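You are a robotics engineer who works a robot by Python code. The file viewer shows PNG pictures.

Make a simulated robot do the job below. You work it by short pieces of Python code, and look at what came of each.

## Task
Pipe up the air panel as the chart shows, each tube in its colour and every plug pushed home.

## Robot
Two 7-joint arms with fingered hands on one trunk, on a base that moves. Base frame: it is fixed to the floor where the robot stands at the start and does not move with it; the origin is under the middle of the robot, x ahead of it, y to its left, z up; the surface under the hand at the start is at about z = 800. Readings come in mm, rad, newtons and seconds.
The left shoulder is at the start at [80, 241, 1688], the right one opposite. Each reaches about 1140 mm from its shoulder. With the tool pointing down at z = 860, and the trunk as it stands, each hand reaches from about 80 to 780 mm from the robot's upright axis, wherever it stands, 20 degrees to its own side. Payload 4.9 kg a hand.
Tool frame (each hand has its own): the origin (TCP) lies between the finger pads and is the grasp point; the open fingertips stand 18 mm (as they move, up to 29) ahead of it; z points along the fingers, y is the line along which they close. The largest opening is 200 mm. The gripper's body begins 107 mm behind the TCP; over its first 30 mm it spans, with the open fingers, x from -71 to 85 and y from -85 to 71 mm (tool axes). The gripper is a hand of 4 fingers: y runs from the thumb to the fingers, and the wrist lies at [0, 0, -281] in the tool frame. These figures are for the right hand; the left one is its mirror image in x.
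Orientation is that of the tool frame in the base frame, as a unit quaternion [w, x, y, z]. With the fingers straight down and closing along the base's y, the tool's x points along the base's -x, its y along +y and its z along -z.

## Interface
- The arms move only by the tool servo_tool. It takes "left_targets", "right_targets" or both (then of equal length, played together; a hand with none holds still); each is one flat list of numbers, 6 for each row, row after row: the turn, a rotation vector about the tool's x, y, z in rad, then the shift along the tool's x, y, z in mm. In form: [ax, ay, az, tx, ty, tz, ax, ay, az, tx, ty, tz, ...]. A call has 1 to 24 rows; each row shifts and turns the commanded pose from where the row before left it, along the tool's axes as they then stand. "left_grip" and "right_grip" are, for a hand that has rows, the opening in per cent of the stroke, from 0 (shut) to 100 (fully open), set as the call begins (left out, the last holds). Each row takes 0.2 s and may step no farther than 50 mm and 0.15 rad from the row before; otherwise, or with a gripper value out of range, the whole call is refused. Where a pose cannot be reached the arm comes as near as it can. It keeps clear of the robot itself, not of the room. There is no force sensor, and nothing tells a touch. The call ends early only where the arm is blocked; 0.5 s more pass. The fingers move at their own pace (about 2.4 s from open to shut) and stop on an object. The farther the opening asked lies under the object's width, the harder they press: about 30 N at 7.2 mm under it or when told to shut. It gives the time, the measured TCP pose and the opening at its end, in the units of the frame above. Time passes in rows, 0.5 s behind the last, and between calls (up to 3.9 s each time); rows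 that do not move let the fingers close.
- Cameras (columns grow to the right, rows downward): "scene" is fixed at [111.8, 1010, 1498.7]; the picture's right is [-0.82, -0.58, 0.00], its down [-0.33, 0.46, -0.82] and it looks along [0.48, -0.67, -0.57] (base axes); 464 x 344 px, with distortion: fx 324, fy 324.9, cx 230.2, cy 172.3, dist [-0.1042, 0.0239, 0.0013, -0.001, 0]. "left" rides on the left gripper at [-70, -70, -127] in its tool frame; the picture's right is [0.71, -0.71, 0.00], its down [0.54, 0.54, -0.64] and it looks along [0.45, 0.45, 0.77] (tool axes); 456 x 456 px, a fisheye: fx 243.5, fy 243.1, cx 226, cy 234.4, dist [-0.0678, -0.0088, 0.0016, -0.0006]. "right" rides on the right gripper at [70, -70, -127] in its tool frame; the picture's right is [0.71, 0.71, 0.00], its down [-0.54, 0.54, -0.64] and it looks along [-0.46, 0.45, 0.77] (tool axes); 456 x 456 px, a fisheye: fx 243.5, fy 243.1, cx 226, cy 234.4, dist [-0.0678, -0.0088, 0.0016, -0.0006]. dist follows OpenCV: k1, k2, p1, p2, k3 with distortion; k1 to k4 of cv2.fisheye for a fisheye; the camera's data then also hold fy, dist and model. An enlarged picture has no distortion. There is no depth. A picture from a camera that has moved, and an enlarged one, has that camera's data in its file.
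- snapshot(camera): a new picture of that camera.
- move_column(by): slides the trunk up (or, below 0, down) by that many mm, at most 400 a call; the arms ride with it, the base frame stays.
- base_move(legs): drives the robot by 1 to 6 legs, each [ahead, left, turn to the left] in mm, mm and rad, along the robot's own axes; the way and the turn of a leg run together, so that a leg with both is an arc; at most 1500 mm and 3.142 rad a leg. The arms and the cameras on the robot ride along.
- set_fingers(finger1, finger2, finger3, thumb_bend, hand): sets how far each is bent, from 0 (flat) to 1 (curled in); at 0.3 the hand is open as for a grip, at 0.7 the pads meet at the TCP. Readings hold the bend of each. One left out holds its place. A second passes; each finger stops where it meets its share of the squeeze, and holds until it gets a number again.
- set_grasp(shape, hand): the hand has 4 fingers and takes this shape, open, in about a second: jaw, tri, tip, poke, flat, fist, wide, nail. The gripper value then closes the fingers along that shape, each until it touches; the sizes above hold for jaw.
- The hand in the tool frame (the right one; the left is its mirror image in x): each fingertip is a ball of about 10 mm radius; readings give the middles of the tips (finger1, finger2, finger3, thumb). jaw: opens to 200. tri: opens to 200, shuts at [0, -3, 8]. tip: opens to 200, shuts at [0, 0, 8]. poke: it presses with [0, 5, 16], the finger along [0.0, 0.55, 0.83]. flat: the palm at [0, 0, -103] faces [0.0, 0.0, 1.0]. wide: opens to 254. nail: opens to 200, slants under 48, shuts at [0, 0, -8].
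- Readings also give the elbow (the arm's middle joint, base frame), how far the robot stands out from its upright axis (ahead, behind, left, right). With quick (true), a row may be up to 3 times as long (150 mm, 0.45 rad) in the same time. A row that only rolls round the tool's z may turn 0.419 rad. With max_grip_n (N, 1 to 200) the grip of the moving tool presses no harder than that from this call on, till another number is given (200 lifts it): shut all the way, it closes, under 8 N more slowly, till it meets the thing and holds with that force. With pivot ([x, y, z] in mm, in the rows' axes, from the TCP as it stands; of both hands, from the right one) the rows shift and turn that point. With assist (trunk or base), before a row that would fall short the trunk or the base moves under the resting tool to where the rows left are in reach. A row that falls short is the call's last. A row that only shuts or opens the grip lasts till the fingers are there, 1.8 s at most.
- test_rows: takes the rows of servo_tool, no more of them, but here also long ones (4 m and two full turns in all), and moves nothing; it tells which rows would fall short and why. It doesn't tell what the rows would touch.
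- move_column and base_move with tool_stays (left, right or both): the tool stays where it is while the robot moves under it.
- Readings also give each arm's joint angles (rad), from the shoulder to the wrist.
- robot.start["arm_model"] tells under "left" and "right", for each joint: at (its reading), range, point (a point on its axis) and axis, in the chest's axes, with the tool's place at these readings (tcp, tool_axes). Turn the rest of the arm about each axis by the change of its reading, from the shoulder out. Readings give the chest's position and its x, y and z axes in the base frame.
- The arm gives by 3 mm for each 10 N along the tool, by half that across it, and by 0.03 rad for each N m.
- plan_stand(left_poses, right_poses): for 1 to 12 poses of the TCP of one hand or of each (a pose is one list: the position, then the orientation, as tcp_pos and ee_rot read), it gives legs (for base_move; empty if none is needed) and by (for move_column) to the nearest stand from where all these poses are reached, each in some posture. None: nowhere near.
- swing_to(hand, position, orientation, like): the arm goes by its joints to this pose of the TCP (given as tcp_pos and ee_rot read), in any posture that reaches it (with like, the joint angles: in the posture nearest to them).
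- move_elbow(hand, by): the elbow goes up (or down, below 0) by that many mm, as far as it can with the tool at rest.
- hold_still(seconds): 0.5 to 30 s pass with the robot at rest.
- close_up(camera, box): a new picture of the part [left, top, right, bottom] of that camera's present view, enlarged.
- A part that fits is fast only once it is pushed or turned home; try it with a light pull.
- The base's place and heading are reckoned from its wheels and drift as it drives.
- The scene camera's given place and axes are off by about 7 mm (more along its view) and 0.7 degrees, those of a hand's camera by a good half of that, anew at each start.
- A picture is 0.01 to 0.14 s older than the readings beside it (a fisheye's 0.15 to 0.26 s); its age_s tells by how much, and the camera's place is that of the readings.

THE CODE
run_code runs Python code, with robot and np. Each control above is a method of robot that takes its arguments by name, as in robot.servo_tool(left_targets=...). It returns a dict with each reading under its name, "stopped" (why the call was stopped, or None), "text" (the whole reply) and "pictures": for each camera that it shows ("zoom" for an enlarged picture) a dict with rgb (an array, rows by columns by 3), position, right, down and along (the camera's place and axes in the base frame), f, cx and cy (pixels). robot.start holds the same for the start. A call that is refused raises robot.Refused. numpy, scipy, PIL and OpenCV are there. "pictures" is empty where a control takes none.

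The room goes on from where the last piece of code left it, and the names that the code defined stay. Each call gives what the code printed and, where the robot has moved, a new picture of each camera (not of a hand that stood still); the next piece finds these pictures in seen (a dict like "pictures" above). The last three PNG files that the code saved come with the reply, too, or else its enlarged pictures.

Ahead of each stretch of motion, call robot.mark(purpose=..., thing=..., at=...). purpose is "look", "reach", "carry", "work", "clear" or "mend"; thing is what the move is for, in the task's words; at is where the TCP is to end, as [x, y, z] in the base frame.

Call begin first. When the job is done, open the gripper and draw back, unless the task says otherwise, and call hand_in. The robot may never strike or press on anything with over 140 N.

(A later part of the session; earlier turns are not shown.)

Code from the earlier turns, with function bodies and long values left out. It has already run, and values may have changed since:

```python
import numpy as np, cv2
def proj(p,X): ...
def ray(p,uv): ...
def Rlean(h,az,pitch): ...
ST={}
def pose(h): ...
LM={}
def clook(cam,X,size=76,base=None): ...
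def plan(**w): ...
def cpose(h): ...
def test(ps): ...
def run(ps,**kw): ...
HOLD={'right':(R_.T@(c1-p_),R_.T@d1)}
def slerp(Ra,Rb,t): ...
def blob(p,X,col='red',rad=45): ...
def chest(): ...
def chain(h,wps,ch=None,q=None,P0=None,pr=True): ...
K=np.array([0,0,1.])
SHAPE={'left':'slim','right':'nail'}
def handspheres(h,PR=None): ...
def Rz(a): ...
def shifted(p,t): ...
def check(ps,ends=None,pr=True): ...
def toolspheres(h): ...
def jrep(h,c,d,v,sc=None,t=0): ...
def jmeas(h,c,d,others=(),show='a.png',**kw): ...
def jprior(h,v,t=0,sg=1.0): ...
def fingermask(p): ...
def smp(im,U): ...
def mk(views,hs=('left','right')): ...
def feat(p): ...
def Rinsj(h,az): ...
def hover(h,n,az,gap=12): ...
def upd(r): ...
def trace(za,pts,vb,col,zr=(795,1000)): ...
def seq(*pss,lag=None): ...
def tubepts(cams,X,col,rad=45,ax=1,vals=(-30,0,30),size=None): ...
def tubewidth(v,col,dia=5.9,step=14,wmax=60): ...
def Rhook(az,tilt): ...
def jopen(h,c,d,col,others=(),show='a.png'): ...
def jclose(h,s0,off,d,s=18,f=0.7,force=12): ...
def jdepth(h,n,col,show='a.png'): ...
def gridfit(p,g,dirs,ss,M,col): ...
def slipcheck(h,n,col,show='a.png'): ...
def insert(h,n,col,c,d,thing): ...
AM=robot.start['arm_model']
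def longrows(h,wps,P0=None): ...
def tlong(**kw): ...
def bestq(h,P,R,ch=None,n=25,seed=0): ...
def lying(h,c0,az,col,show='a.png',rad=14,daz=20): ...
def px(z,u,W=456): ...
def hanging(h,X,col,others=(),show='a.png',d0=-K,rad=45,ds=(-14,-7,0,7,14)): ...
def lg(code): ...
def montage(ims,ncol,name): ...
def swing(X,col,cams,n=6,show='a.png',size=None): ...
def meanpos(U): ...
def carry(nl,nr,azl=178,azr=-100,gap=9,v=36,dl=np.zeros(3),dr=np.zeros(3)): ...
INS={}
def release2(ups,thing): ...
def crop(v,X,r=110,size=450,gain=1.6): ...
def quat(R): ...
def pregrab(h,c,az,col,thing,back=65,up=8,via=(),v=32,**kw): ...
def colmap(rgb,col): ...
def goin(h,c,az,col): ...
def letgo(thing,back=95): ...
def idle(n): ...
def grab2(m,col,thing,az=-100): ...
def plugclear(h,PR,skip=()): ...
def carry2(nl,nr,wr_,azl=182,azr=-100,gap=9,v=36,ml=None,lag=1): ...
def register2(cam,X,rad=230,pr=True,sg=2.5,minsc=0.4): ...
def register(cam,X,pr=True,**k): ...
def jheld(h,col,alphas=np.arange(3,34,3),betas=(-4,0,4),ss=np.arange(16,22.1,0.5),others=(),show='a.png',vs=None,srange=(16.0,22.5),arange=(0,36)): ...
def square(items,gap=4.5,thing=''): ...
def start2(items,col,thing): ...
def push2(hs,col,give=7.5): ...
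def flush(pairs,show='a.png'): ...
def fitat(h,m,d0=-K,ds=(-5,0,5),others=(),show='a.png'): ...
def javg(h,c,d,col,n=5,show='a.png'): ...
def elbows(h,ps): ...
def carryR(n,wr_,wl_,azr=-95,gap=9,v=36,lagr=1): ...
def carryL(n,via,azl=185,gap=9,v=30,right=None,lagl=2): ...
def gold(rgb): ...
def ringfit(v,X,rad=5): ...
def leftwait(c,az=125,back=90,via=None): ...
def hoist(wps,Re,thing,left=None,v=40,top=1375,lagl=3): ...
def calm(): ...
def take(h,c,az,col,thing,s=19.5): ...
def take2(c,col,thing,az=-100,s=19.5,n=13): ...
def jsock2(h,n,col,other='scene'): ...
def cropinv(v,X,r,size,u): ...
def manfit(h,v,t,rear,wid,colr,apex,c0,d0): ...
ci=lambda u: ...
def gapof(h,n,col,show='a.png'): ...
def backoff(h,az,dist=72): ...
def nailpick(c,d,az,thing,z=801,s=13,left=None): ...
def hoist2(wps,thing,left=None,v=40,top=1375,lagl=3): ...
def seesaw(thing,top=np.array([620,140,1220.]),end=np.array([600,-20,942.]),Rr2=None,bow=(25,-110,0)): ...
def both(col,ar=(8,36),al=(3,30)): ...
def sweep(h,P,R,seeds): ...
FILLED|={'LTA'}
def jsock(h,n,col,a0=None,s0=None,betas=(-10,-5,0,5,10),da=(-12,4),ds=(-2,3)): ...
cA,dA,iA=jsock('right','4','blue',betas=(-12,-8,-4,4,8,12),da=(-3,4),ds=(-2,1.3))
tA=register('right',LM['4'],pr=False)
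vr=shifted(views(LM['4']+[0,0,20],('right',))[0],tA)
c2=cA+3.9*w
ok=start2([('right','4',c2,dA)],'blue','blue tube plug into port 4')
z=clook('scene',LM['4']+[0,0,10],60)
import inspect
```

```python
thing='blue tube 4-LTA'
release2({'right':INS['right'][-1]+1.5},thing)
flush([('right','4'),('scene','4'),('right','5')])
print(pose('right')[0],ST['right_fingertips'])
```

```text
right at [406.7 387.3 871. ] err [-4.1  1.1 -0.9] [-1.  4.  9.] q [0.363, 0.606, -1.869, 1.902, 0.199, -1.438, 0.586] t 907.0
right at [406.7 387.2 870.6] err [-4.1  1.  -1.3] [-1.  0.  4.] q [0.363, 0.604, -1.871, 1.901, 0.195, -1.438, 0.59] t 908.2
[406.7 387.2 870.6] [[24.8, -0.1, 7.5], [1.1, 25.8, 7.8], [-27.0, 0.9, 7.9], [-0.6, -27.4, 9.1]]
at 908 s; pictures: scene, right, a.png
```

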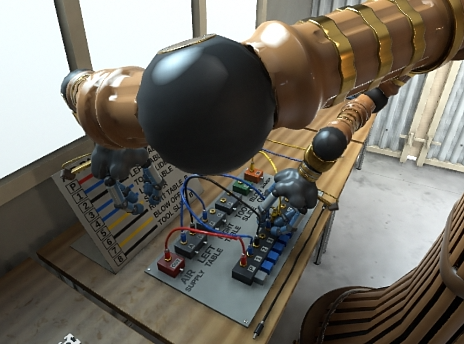

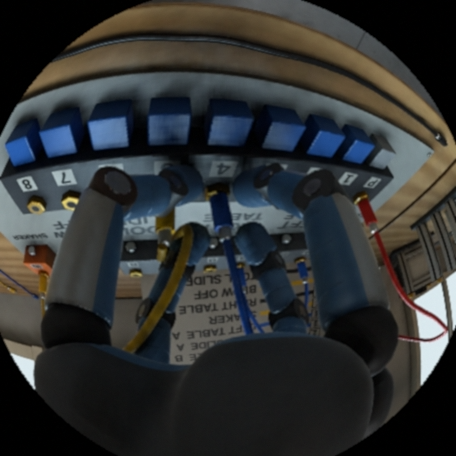

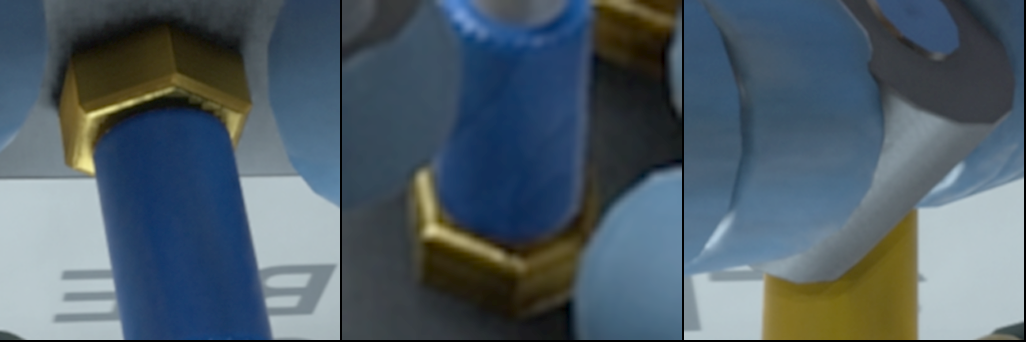

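```python
a=robot.close_up(camera='right',box=[90,150,330,390])['pictures']['zoom']
b=clook('scene',np.array([430,350,940.]),110)
c_=clook('left',np.array([430,350,950.]),150)
montage([cv2.resize(x['rgb'],(600,600)) for x in (a,b,c_)],3,'a.png')
S=handspheres('right'); print(len(S)); print(S.round(0).astype(int).tolist())
```

```text
90
[[388, 405, 862, 10], [380, 406, 868, 10], [373, 407, 874, 10], [365, 408, 880, 10], [385, 400, 860, 10], [378, 401, 866, 10], [370, 402, 872, 10], [363, 403, 878, 10], [364, 405, 879, 12], [358, 406, 884, 12], [352, 407, 889, 12], [346, 407, 894, 12], [340, 408, 899, 12], [334, 409, 904, 12], [334, 409, 904, 12], [331, 405, 915, 12], [329, 400, 927, 12], [326, 396, 938, 12], [324, 392, 950, 12], [321, 387, 962, 12], [422, 410, 877, 10], [421, 413, 886, 10], [421, 416, 895, 10], [420, 418, 905, 10], [417, 413, 875, 10], [416, 416, 885, 10], [416, 419, 894, 10], [415, 421, 903, 10], [418, 420, 904, 12], [417, 422, 911, 12], [417, 424, 919, 12], [416, 426, 926, 12], [416, 428, 934, 12], [415, 430, 941, 12], [415, 430, 941, 12], [410, 425, 952, 12], [404, 420, 962, 12], [399, 415, 972, 12], [394, 410, 983, 12], [389, 405, 993, 12], [432, 372, 870, 10], [434, 367, 878, 10], [436, 362, 886, 10], [438, 358, 895, 10], [434, 377, 872, 10], [436, 372, 880, 10], [438, 367, 889, 10], [440, 363, 897, 10], [439, 360, 896, 12], [440, 356, 902, 12], [442, 353, 909, 12], [443, 349, 915, 12], [445, 345, 922, 12], [446, 341, 929, 12], [446, 341, 929, 12], [440, 339, 939, 12], [433, 337, 950, 12], [427, 336, 961, 12], [420, 334, 971, 12], [414, 332, 982, 12], [395, 367, 852, 10], [390, 360, 858, 10], [384, 353, 863, 10], [379, 346, 868, 10], [400, 364, 854, 10], [395, 357, 859, 10], [389, 350, 864, 10], [384, 343, 870, 10], [382, 345, 869, 12], [378, 340,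 873, 12], [374, 334, 877, 12], [370, 329, 881, 12], [366, 324, 885, 12], [362, 319, 889, 12], [362, 319, 889, 12], [358, 318, 901, 12], [355, 317, 914, 12], [352, 316, 926, 12], [348, 315, 938, 12], [345, 313, 950, 12], [354, 349, 1006, 50], [342, 340, 1037, 50], [331, 333, 1064, 38], [319, 324, 1094, 38], [308, 316, 1124, 38], [321, 376, 987, 30], [396, 329, 1003, 30], [377, 389, 1013, 30], [339, 316, 977, 30], [267, 329, 963, 16]]
at 908 s; pictures: a.png
```

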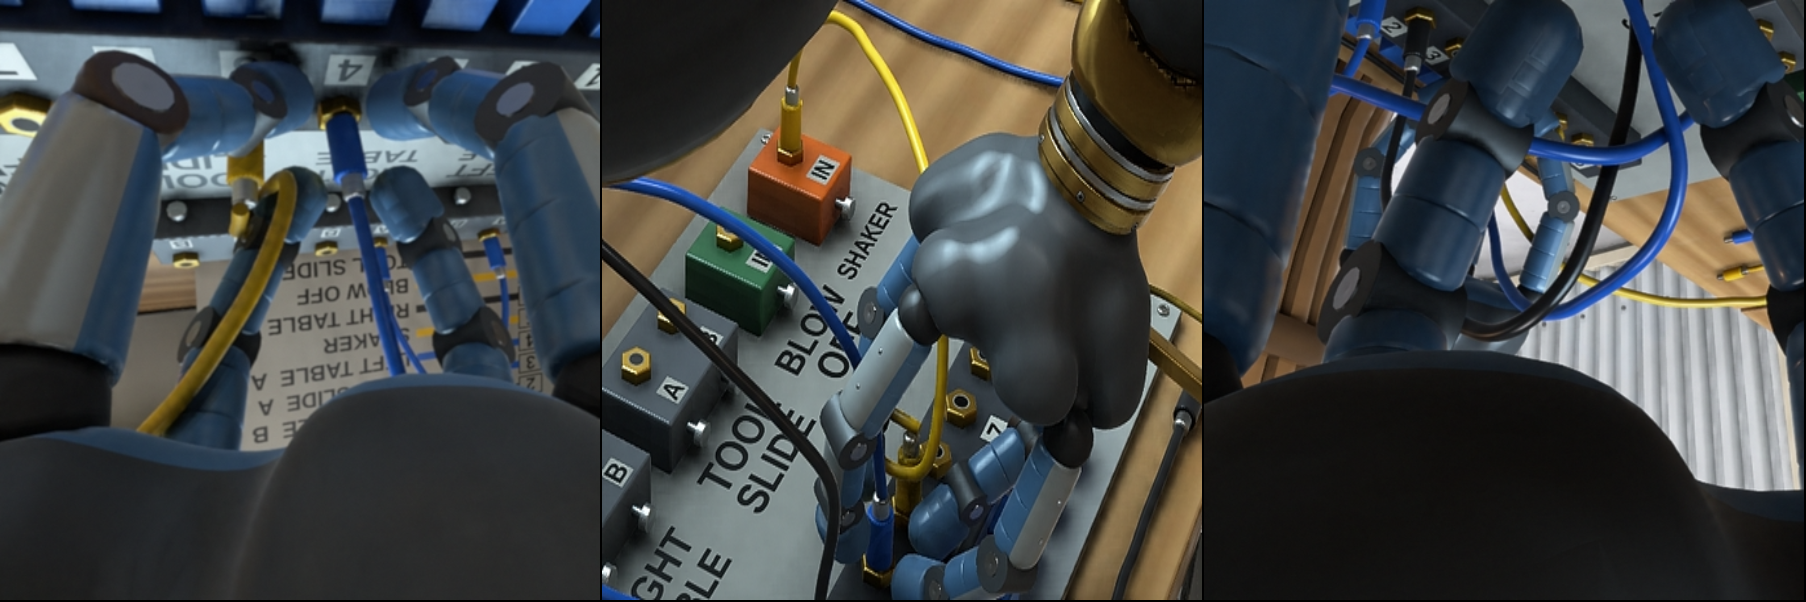

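```python
vr=clook('right',np.array([422,362,888.]),90); vs_=clook('scene',np.array([422,362,895.]),44)
S=handspheres('right')
def ov(v,size=800):
    im=cv2.resize(v['rgb'],(size,size),interpolation=cv2.INTER_CUBIC).copy(); k=size/v['rgb'].shape[1]
    for i in list(range(40,44))+list(range(48,54)):
        u=proj(v,S[i,:3])*k; cv2.circle(im,(int(u[0]),int(u[1])),3,(255,0,0),-1)
    for z in (0,25.5,34.5):
        u=proj(v,LM['5']+z*K)*k; cv2.circle(im,(int(u[0]),int(u[1])),3,(0,255,0),-1)
    return im
print(vr['rgb'].shape,vs_['rgb'].shape)
montage([ov(vr),ov(vs_)],2,'a.png')
```

```text
(456, 456, 3) (348, 464, 3)
at 908 s; pictures: a.png
```

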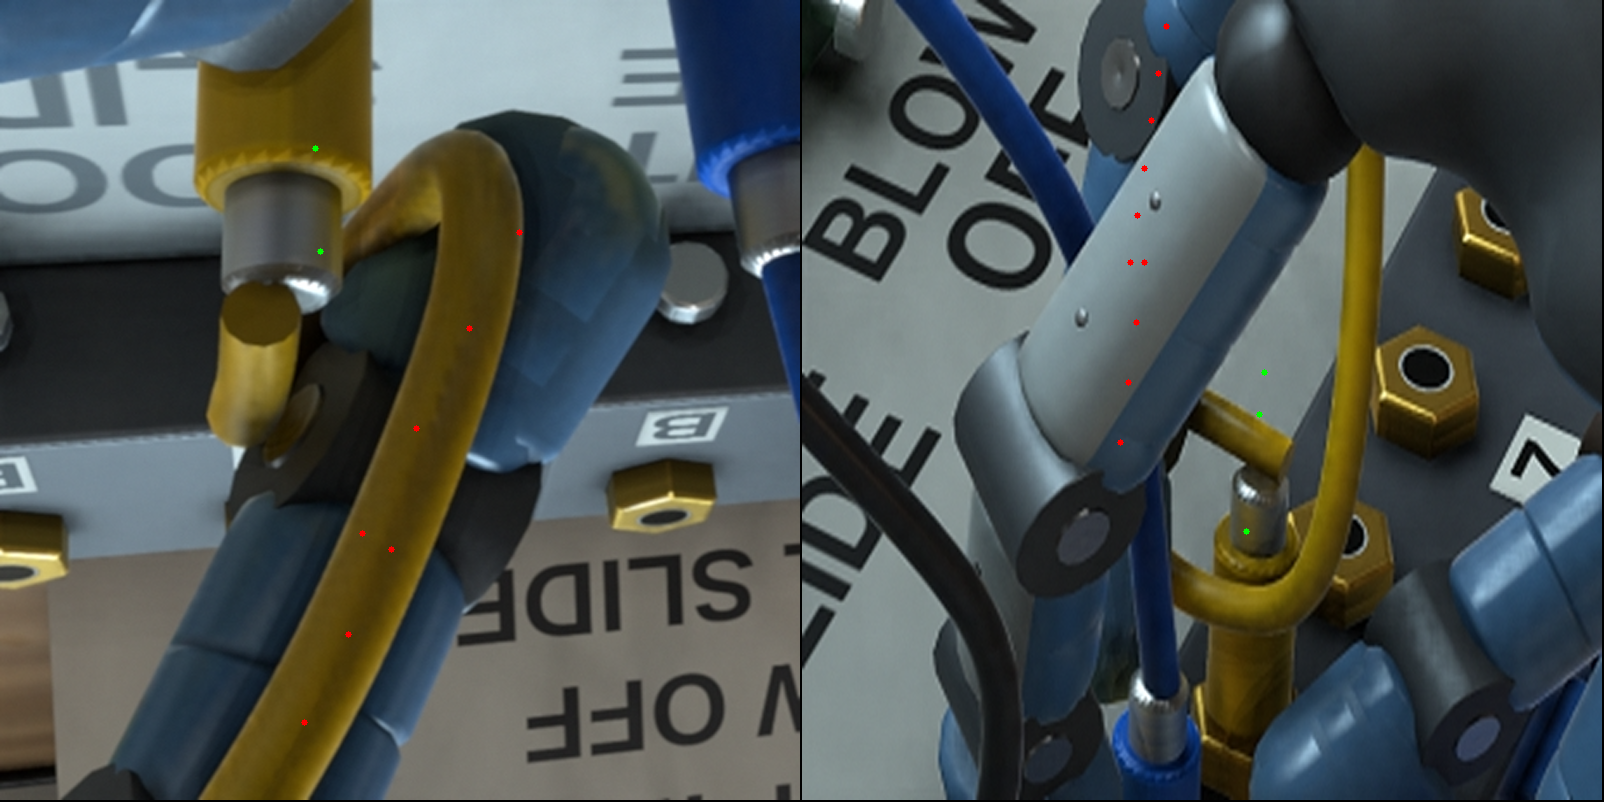

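```python
FILLED.add('4')
P,R=cpose('right')
robot.mark(purpose='clear',thing='blue tube 4-LTA',at=(P+[0,0,40]).tolist())
run(plan(right=[(P+[0,0,40],R)],v=14))
vr=clook('right',np.array([422,362,900.]),170); vs_=clook('scene',np.array([422,362,920.]),76)
montage([cv2.resize(vr['rgb'],(700,700),interpolation=cv2.INTER_CUBIC),cv2.resize(vs_['rgb'],(933,700),interpolation=cv2.INTER_CUBIC)],2,'a.png')
```

```text
right at [409.2 388.6 911.5] err [-1.6  2.4 -0.4] [-3.  4.  7.] q [0.346, 0.627, -1.822, 1.976, 0.232, -1.52, 0.586] t 909.5
at 910 s; pictures: scene, right, a.png
```

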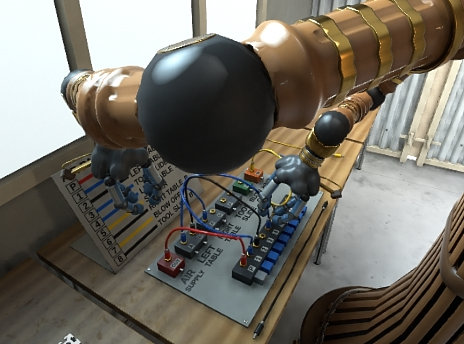

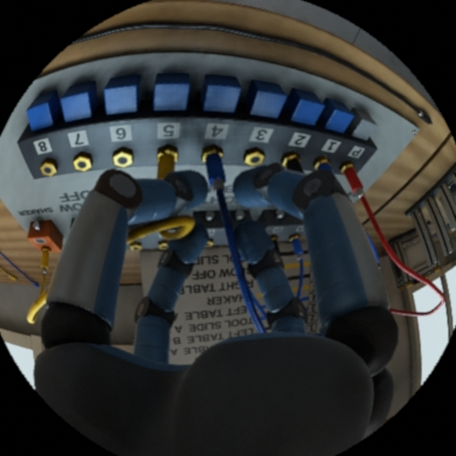

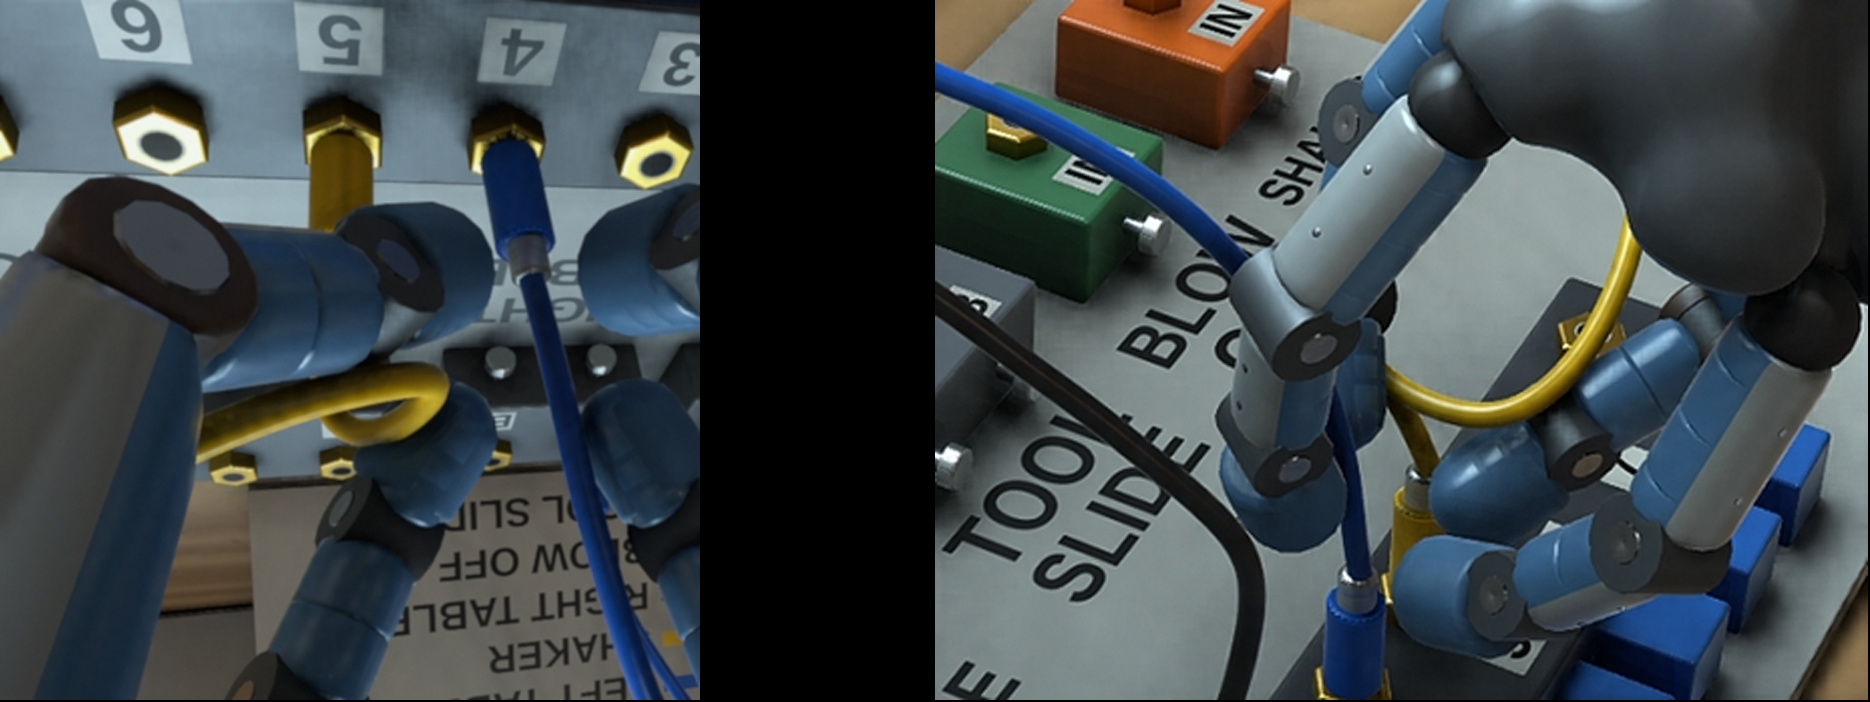

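```python
P,R=cpose('right')
robot.mark(purpose='clear',thing='blue tube 4-LTA',at=(P+[-14,8,50]).tolist())
run(plan(right=[(P+[-14,8,50],R)],v=16))
vr=clook('right',pose('right')[0]+[15,-15,0],220); vs_=clook('scene',np.array([422,362,950.]),90)
montage([cv2.resize(vr['rgb'],(700,700),interpolation=cv2.INTER_CUBIC),cv2.resize(vs_['rgb'],(933,700),interpolation=cv2.INTER_CUBIC)],2,'a.png')
```

```text
right at [393.9 394.2 960.9] err [-2.9 -0.  -1. ] [-3.  4.  7.] q [0.279, 0.628, -1.737, 2.061, 0.257, -1.644, 0.593] t 911.1
at 911 s; pictures: scene, right, a.png
```

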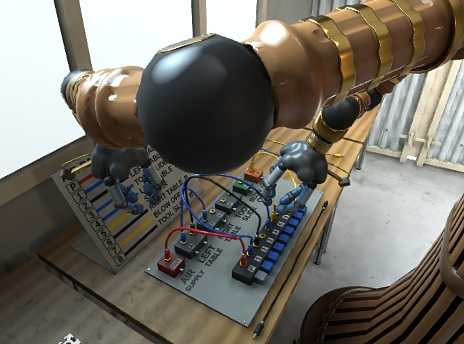

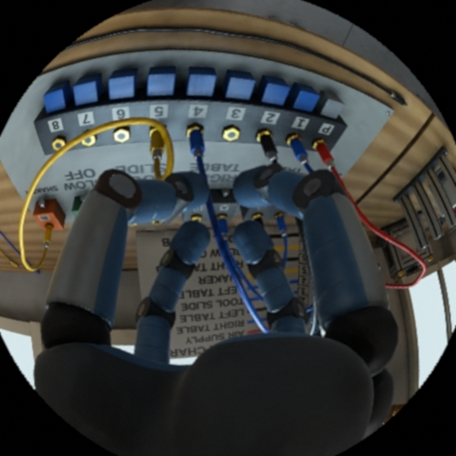

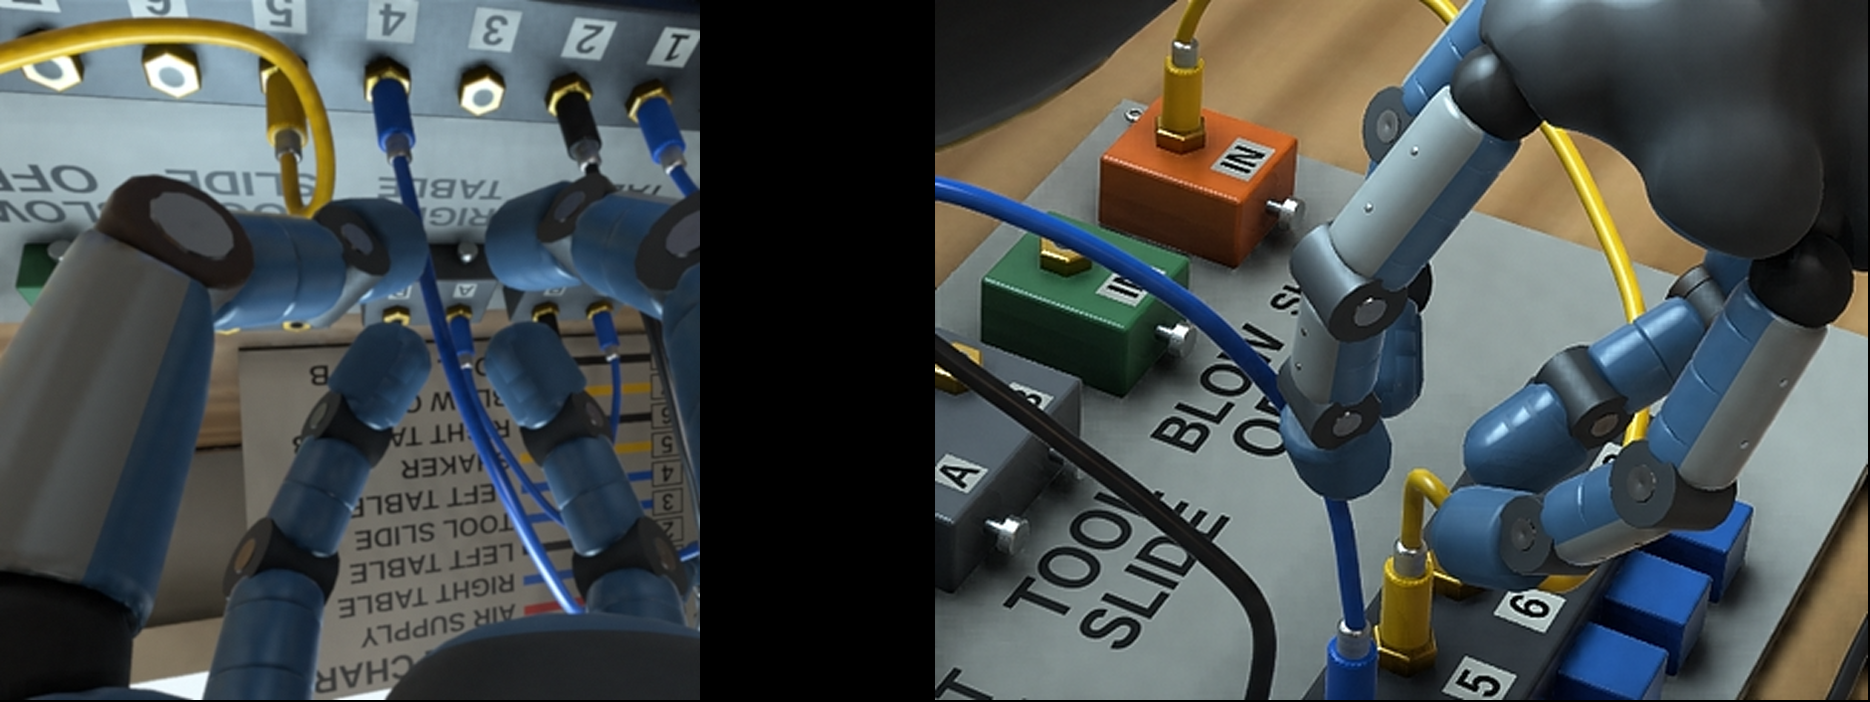

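```python
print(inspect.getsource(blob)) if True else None
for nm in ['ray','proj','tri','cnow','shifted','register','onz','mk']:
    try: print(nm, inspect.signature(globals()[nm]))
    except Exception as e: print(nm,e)
vr=robot.close_up(camera='right',box=[0,80,220,300])['pictures']['zoom']; vs_=clook('scene',np.array([480,230,900.]),120)
montage([cv2.resize(vr['rgb'],(760,760),interpolation=cv2.INTER_CUBIC),cv2.resize(vs_['rgb'],(1013,760),interpolation=cv2.INTER_CUBIC)],2,'a.png')
print([ (j['range']) for j in robot.start['arm_model']['right']['joints']] if 'joints' in robot.start['arm_model']['right'] else robot.start['arm_model']['right'].keys())
```

```text
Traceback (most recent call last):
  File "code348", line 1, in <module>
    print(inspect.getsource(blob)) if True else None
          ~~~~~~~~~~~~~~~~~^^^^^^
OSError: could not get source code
at 911 s; pictures: none, as the robot has not moved
```

```python
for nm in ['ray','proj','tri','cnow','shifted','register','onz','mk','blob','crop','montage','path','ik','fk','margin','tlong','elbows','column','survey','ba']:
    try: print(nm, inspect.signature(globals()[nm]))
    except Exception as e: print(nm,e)
vr=clook('right',np.array([430,250,880.]),220); vs_=clook('scene',np.array([480,230,900.]),120)
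montage([cv2.resize(vr['rgb'],(760,760),interpolation=cv2.INTER_CUBIC),cv2.resize(vs_['rgb'],(1013,760),interpolation=cv2.INTER_CUBIC)],2,'a.png')
am=robot.start['arm_model']['right']; print(type(am), list(am.keys()) if hasattr(am,'keys') else am)
print(AM['right'] if 'right' in AM else AM)
```

```text
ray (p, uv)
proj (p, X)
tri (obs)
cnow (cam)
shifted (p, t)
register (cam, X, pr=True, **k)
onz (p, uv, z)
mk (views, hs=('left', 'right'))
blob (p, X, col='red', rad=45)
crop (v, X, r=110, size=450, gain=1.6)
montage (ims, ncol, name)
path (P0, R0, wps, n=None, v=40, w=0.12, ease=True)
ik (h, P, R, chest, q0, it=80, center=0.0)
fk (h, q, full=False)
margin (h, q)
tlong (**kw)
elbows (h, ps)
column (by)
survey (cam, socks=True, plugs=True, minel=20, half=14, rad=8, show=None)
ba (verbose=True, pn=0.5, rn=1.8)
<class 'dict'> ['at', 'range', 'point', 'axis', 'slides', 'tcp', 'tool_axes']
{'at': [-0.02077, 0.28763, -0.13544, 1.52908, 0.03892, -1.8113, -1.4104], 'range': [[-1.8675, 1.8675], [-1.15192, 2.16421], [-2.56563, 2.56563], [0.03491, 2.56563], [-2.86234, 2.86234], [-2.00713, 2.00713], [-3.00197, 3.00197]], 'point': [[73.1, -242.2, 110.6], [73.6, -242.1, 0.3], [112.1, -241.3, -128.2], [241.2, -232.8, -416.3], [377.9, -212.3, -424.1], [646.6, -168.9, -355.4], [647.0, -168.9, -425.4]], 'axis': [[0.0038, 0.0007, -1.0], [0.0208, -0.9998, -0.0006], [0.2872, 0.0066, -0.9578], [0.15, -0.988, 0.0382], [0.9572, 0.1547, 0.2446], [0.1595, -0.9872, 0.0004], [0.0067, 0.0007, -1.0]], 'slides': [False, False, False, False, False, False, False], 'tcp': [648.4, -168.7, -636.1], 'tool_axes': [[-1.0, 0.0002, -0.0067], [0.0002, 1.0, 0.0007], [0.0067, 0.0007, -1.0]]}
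at 911 s; pictures: none, as the robot has not moved
```

```python
montage([cv2.resize(vr['rgb'],(760,760),interpolation=cv2.INTER_CUBIC),cv2.resize(vs_['rgb'],(1013,760),interpolation=cv2.INTER_CUBIC)],2,'b.png')
```

```text
at 911 s; pictures: none, as the robot has not moved
```

View /tmp/b.png

```text
The path /tmp/b.png does not exist. Please provide a valid path.
```

```python
montage([cv2.resize(vr['rgb'],(690,690),interpolation=cv2.INTER_CUBIC),cv2.resize(vs_['rgb'],(920,690),interpolation=cv2.INTER_CUBIC)],2,'b.png')
```

```text
at 911 s; pictures: b.png
```

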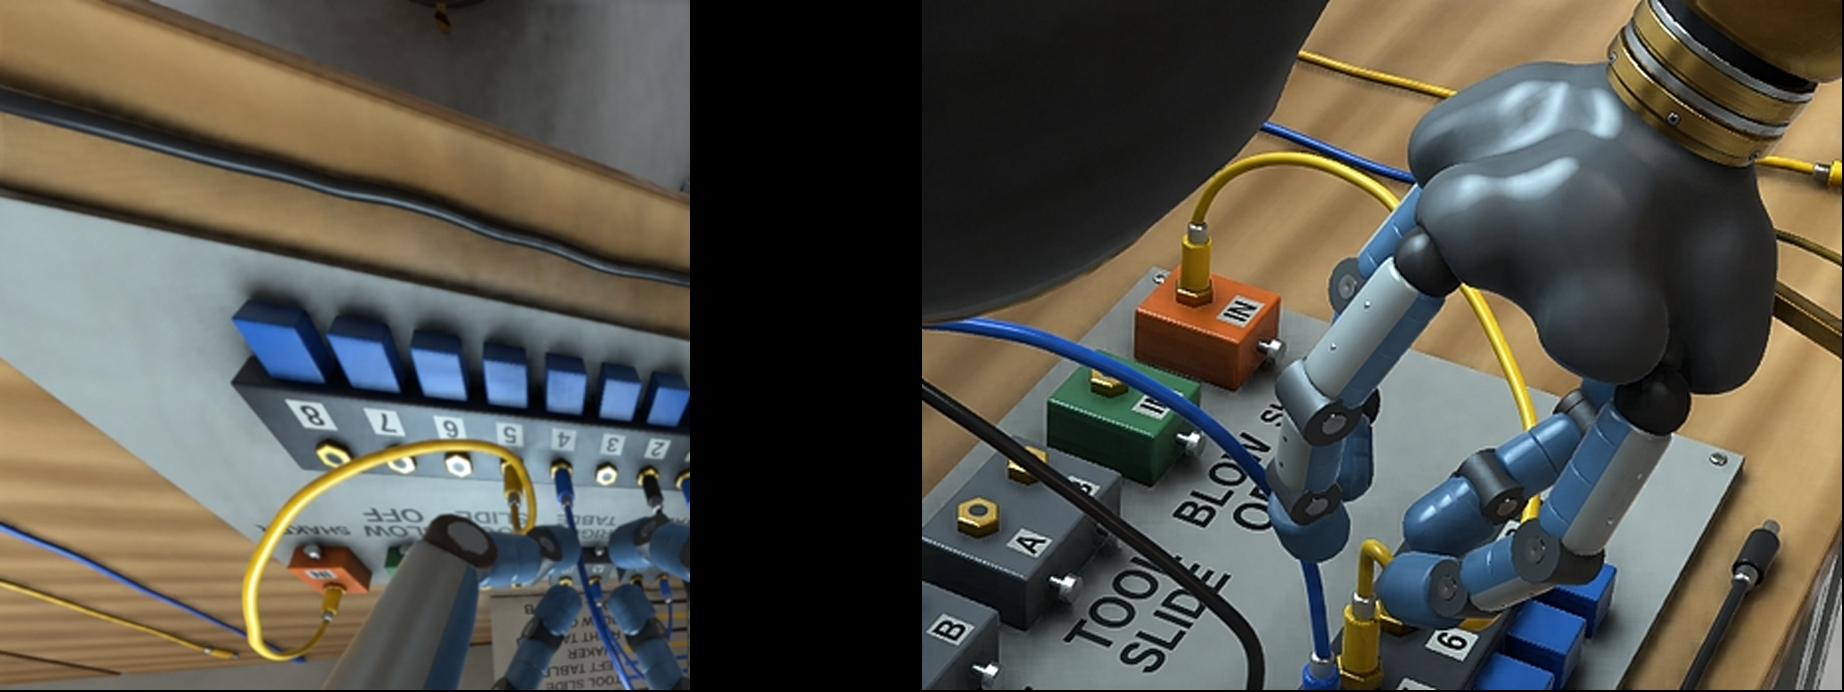

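```python
print(ST['right_joint angles'],ST['left_joint angles'],chest())
print('normal')
q=chain('right',[((345,370,1000),cpose('right')[1]),((335,220,1000),Rlean('right',-125,8)@Rz(22)),((327,160,905),Rlean('right',-93,0)),((327,160,801),Rlean('right',-93,0)),
  ((360,20,900),Rlean('right',-140,0)),((425,-80,1000),Rlean('right',173,-10)),((545,-60,1120),Rlean('right',125,-36)),((690,-37,1305),Rlean('right',85,-62))])
print('rev')
q=chain('right',[((345,370,1000),cpose('right')[1]),((335,220,1000),Rlean('right',150,8)),((327,160,905),Rlean('right',86,0)),((327,160,801),Rlean('right',86,0))])
```

```text
[0.279, 0.628, -1.737, 2.061, 0.257, -1.644, 0.593] [1.197, 1.391, -1.805, 1.552, 1.646, -1.353, -2.457] [  -5.9  193.9 1490.9]
normal
right [ 345  370 1000] q [ 0.31  0.63 -1.8   2.22  0.24 -1.78  0.66] worst 0.0 marg 0.23 elbow [ 324.  -88. 1124.] wrist [ 246.  299. 1253.]
right [ 335  220 1000] q [ 0.47  1.2  -2.03  2.37  0.87 -1.47 -0.14] worst 0.0 marg 0.2 elbow [ 451. -201. 1315.] wrist [ 313.  188. 1278.]
right [327 160 905] q [ 0.41  1.32 -2.29  2.24  0.89 -1.21 -1.04] worst 0.0 marg 0.21 elbow [ 472. -190. 1355.] wrist [ 327.  160. 1186.]
right [327 160 801] q [ 0.44  1.14 -2.38  2.02  0.76 -1.15 -1.13] worst 0.0 marg 0.19 elbow [ 437. -188. 1278.] wrist [ 327.  160. 1082.]
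right [360  20 900] q [ 0.99  1.21 -2.31  2.29  0.8  -1.33 -0.73] worst 0.0 marg 0.19 elbow [ 317. -373. 1307.] wrist [ 360.   20. 1181.]
right [ 425  -80 1000] q [ 1.2   1.31 -1.99  2.21  1.27 -1.48 -0.36] worst 0.0 marg 0.28 elbow [ 260. -432. 1359.] wrist [ 473.  -86. 1276.]
right [ 545  -60 1120] q [ 1.12  1.31 -1.67  1.77  1.93 -1.51  0.03] worst 0.0 marg 0.42 elbow [ 292. -419. 1373.] wrist [ 640. -195. 1347.]
right [ 690  -37 1305] q [ 1.13  1.22 -1.33  1.64  2.16 -1.27  0.49] worst 0.0 marg 0.52 elbow [ 285. -414. 1346.] wrist [ 668. -284. 1437.]
rev
right [ 345  370 1000] q [ 0.31  0.63 -1.8   2.22  0.24 -1.78  0.66] worst 0.0 marg 0.23 elbow [ 324.  -88. 1124.] wrist [ 246.  299. 1253.]
right [ 335  220 1000] q [ 0.48  0.8  -1.85  2.3   0.71 -1.99  0.72] worst 0.0 marg 0.02 elbow [ 367. -157. 1174.] wrist [ 301.  240. 1278.]
right [327 160 905] q [ 0.81  0.84 -2.14  2.24  0.69 -1.67  1.67] worst 0.0 marg 0.06 elbow [ 314. -255. 1177.] wrist [ 327.  160. 1186.]
right [327 160 801] q [ 0.8   0.81 -2.27  2.02  0.6  -1.45  1.64] worst 0.0 marg 0.3 elbow [ 305. -246. 1165.] wrist [ 327.  160. 1082.]
at 911 s; pictures: none, as the robot has not moved
```

```python
P,R=cpose('right'); Rp=Rlean('right',-93,0); print('cam at pick',(np.array([327,160,801])+Rp@[70,-70,-127]).round())
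W=[(P+[-48,-14,22],R),(np.array([335,300,1015.]),slerp(R,Rp,0.4)),(np.array([328,175,1010.]),Rp)]
ps=plan(right=W,v=34,wr=0.14); print(len(ps['right'][0])-1,test(ps)); check(ps)
q=chain('right',W)
```

```text
cam at pick [393.  86. 928.]
18 every row is in reach
row, L-R, L-tube, R-tube, chord
0 239 | 1 254 | 2 277 | 3 289 | 4 303 | 5 317 | 6 333 | 7 346 | 8 351 | 9 356 | 10 362 | 11 369 | 12 376 | 13 386 | 14 396 | 15 408 | 16 421 | 17 432 | 18 438
right [349. 380. 984.] q [ 0.3   0.62 -1.8   2.17  0.23 -1.74  0.66] worst 0.0 marg 0.27 elbow [ 321.  -83. 1122.] wrist [ 250.  309. 1237.]
right [ 335.  300. 1015.] q [ 0.41  1.03 -1.93  2.34  0.7  -1.53  0.1 ] worst 0.0 marg 0.22 elbow [ 429. -163. 1250.] wrist [ 292.  228. 1283.]
right [ 328.  175. 1010.] q [ 0.4   1.44 -2.1   2.38  1.09 -1.32 -1.01] worst 0.0 marg 0.18 elbow [ 487. -188. 1413.] wrist [ 328.  175. 1291.]
at 911 s; pictures: scene
```

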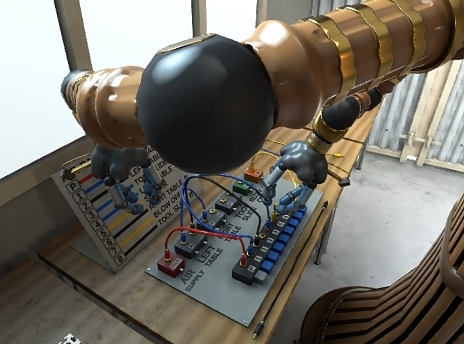

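```python
thing='black tube 6-RTB'
robot.mark(purpose='reach',thing=thing,at=[328,160,905])
run(ps)
vr=clook('right',np.array([430,260,880.]),200); vs_=clook('scene',np.array([450,270,900.]),120)
montage([cv2.resize(vr['rgb'],(690,690),interpolation=cv2.INTER_CUBIC),cv2.resize(vs_['rgb'],(920,690),interpolation=cv2.INTER_CUBIC)],2,'b.png')
```

```text
right at [ 326.   176.6 1008.2] err [-2.   1.6 -1.8] [0. 3. 1.] q [0.438, 1.361, -2.066, 2.393, 1.058, -1.403, -1.04] t 915.3
at 915 s; pictures: scene, right, b.png
```

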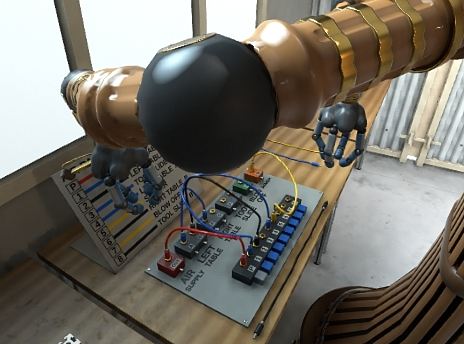

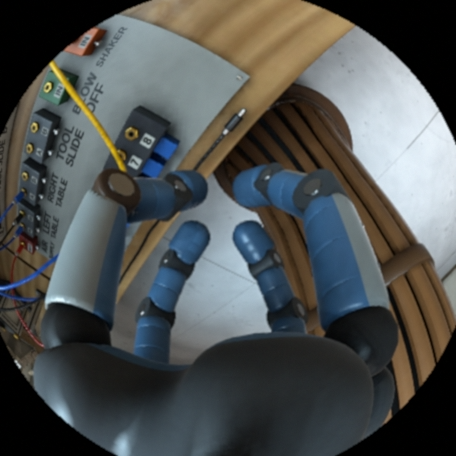

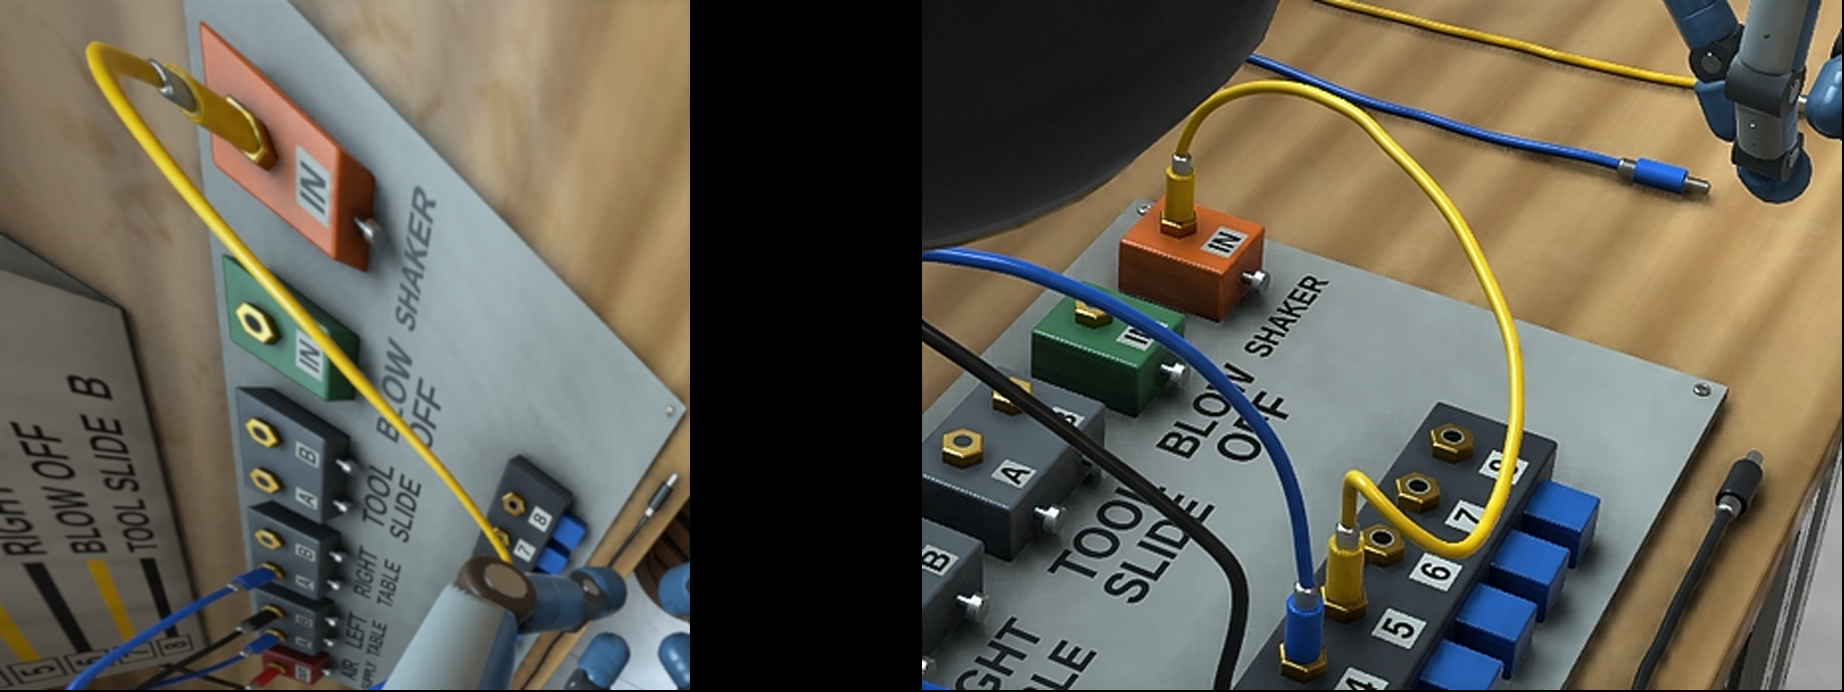

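```python
from scipy.optimize import least_squares
def polyd(u,Pl_):
    A=Pl_[:-1]; B=Pl_[1:]; t=np.clip(((u-A)*(B-A)).sum(1)/((B-A)**2).sum(1),0,1); return np.linalg.norm(A+t[:,None]*(B-A)-u,axis=1).min()
sp=np.array([(1346,528),(1349,490),(1352,475),(1365,483),(1385,505),(1420,535),(1455,551),(1480,542),(1500,505),(1514,440),(1516,370),(1503,310),(1475,245),(1440,195),(1400,150),(1360,112),(1320,92),(1275,86),(1230,96),(1197,120),(1183,150)],float)
sp=(sp-[922,0])*(464/920)
rp=np.array([(165,80),(130,58),(100,46),(92,58),(110,95),(160,165),(230,250),(300,325),(370,400),(440,475),(500,545)],float)*(456/690)
ts=register('scene',LM['6'],pr=True); tr_=register('right',LM['8'],pr=True)
v1=shifted(vs_,ts); v2=shifted(vr,tr_)
out=[]
for u in sp:
    w=ray(v1,u); o=v1['position']; T=np.arange(780,1180,2.0); X=o+T[:,None]*w; d=np.array([polyd(proj(v2,x),rp) for x in X]); ok=(X[:,2]>845)&(X[:,2]<1080); d[~ok]=99
    i=d.argmin(); out.append(X[i]); print(X[i].round(),round(d[i],1))
print(np.linalg.norm(np.diff(np.array(out),axis=0),axis=1).sum())
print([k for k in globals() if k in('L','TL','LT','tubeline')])
```

```text
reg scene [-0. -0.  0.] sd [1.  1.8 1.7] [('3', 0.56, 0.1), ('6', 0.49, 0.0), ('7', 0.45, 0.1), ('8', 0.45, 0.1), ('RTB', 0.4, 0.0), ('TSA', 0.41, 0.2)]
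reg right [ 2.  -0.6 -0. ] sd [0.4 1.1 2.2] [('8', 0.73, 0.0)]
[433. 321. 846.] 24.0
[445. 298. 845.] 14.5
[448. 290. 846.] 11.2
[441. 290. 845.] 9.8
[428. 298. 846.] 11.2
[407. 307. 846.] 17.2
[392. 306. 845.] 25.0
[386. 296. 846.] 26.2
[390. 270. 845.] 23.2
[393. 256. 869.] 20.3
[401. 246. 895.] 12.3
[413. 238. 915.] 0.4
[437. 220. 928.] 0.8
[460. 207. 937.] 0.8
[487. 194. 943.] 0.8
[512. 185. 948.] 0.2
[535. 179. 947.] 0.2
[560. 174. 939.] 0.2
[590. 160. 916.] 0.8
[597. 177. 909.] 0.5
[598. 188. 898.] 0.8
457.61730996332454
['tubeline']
at 915 s; pictures: 3398_zoom.png, 3399_zoom.png, 3400_zoom.png
```

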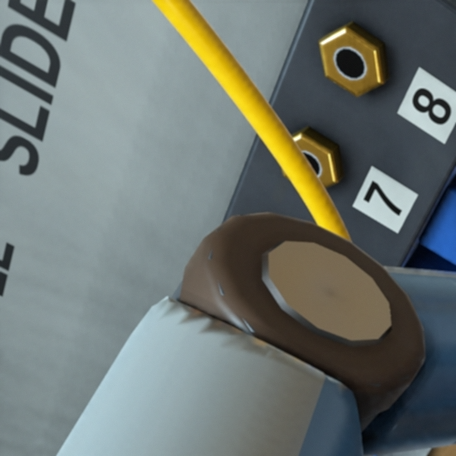

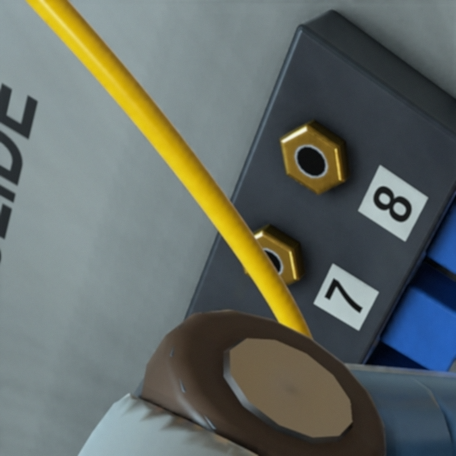

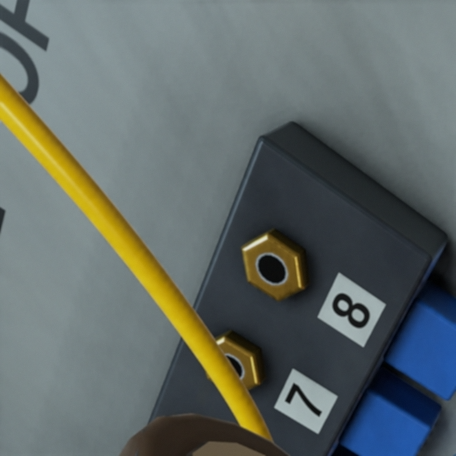

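```python
YEL=np.array([(417,353,879),(415,350,905),(385,352,895),(365,338,885),(375,290,895),(413,238,915),(460,207,937),(512,185,948),(560,174,939),(600,166,912),(612,165,879)],float)
upd(robot.set_grasp(shape='nail',hand='right')); SHAPE['right']='nail'; print(ST['right_fingertips'])
ps=plan(right=[(np.array([327,160,905.]),Rp)],n=7); print(test(ps))
run(ps,right_grip=13); print(ST['right_fingertips'])
c,d=lying('right',[328,146,806],-86,'black')
```

```text
[[140.2, 0.4, -9.0], [-0.1, 108.4, 9.1], [-141.4, -0.1, -8.9], [0.5, -107.9, 9.2]]
every row is in reach
right at [325.6 158.6 902.7] err [-1.4 -1.4 -2.3] [0. 3. 4.] q [0.468, 1.255, -2.264, 2.248, 0.864, -1.286, -1.091] t 918.3
[[146.0, 1.0, -14.2], [0.7, 51.7, 9.3], [-146.2, 0.1, -12.5], [0.1, -65.1, 8.1]]
plug [330.  139.2 805.8] (-85.0, 0.0) 0.92 (115, 115, 0.06)
at 919 s; pictures: scene, right, a.png
```

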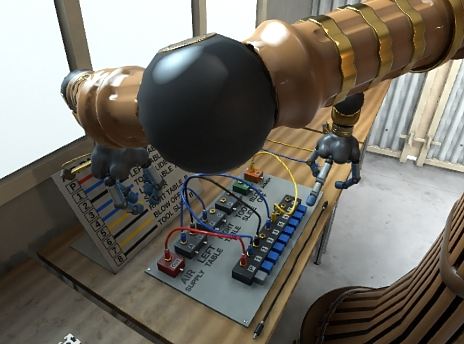

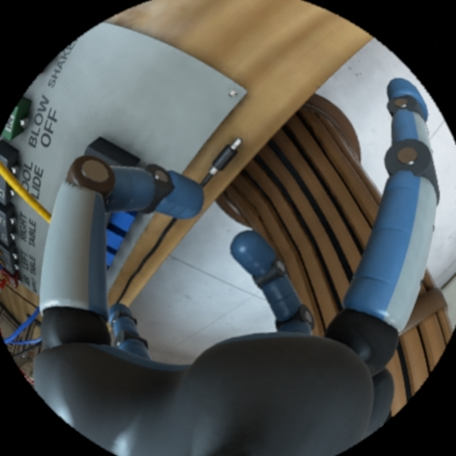

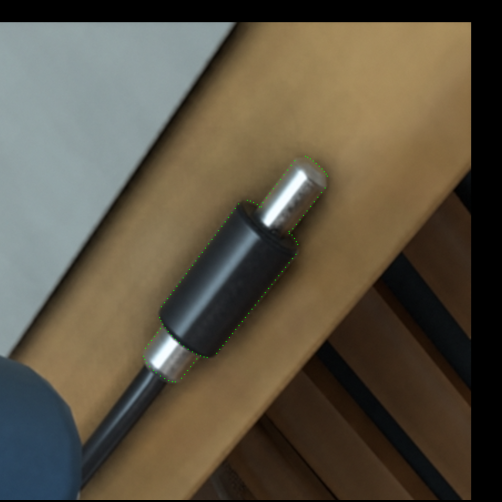

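```python
r_=robot.snapshot(camera='right'); 
try: upd(r_)
except Exception as e: print(e)
print(ST['right_fingertips'],ST['right_gripper_width'])
v=clook('right',c-10*d,130); im=v['rgb'].copy()
for dx in range(-40,41,10):
    for z,col_ in((799,(255,0,0)),(809,(0,255,0))):
        u=proj(v,np.array([c[0]+dx,c[1]+13,z])); cv2.circle(im,(int(u[0]),int(u[1])),1,col_,-1)
montage([cv2.resize(im,(800,800),interpolation=cv2.INTER_CUBIC)],1,'a.png')
print(toolspheres('right')[20:34].round().tolist())
```

```text
[[146.0, 1.0, -14.2], [0.7, 51.7, 9.3], [-146.2, 0.1, -12.5], [0.1, -65.1, 8.1]] 97.0
[[-2.0, -67.0, 7.0, 10.0], [-2.0, -76.0, -1.0, 10.0], [-2.0, -85.0, -10.0, 10.0], [-2.0, -94.0, -18.0, 10.0], [3.0, -67.0, 7.0, 10.0], [3.0, -76.0, -1.0, 10.0], [3.0, -85.0, -10.0, 10.0], [3.0, -94.0, -18.0, 10.0], [0.0, -94.0, -18.0, 12.0], [0.0, -94.0, -24.0, 12.0], [0.0, -93.0, -31.0, 12.0], [0.0, -92.0, -37.0, 12.0], [0.0, -92.0, -44.0, 12.0], [0.0, -91.0, -50.0, 12.0]]
at 919 s; pictures: a.png
```

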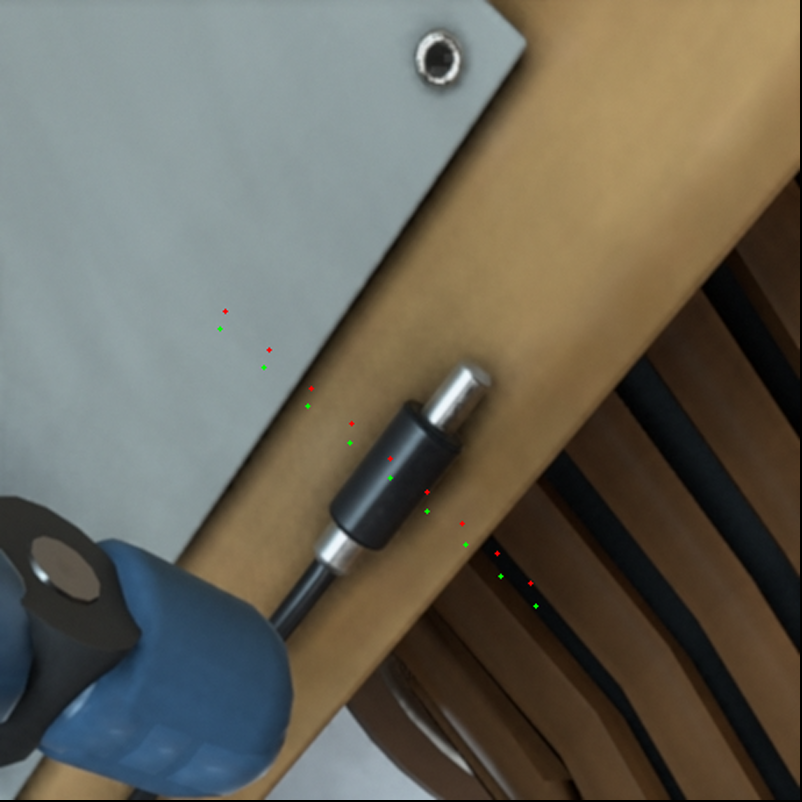

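```python
upd(robot.hold_still(seconds=0.7)); print(ST['right_fingertips'],ST['right_gripper_width'],pose('right')[0])
p_,R_=pose('right')
va=clook('scene',p_+[0,0,15],40); vb=clook('right',p_+[0,0,12],130)
def ov2(v,size):
    k=size/v['rgb'].shape[0]; im=cv2.resize(v['rgb'],None,fx=k,fy=k,interpolation=cv2.INTER_CUBIC)
    for F in np.array(ST['right_fingertips'])[[1,3]]:
        u=proj(v,p_+R_@F)*k; cv2.circle(im,(int(u[0]),int(u[1])),3,(255,0,0),-1)
    u=proj(v,p_)*k; cv2.circle(im,(int(u[0]),int(u[1])),3,(0,255,0),-1)
    return im
montage([ov2(va,690),ov2(vb,690)],2,'a.png')
```

```text
[[146.0, 1.0, -14.2], [0.5, 23.1, -7.5], [-146.2, 0.1, -12.5], [-0.6, -22.9, -8.5]] 26.9 [325.6 158.6 902.9]
at 920 s; pictures: scene, a.png
```

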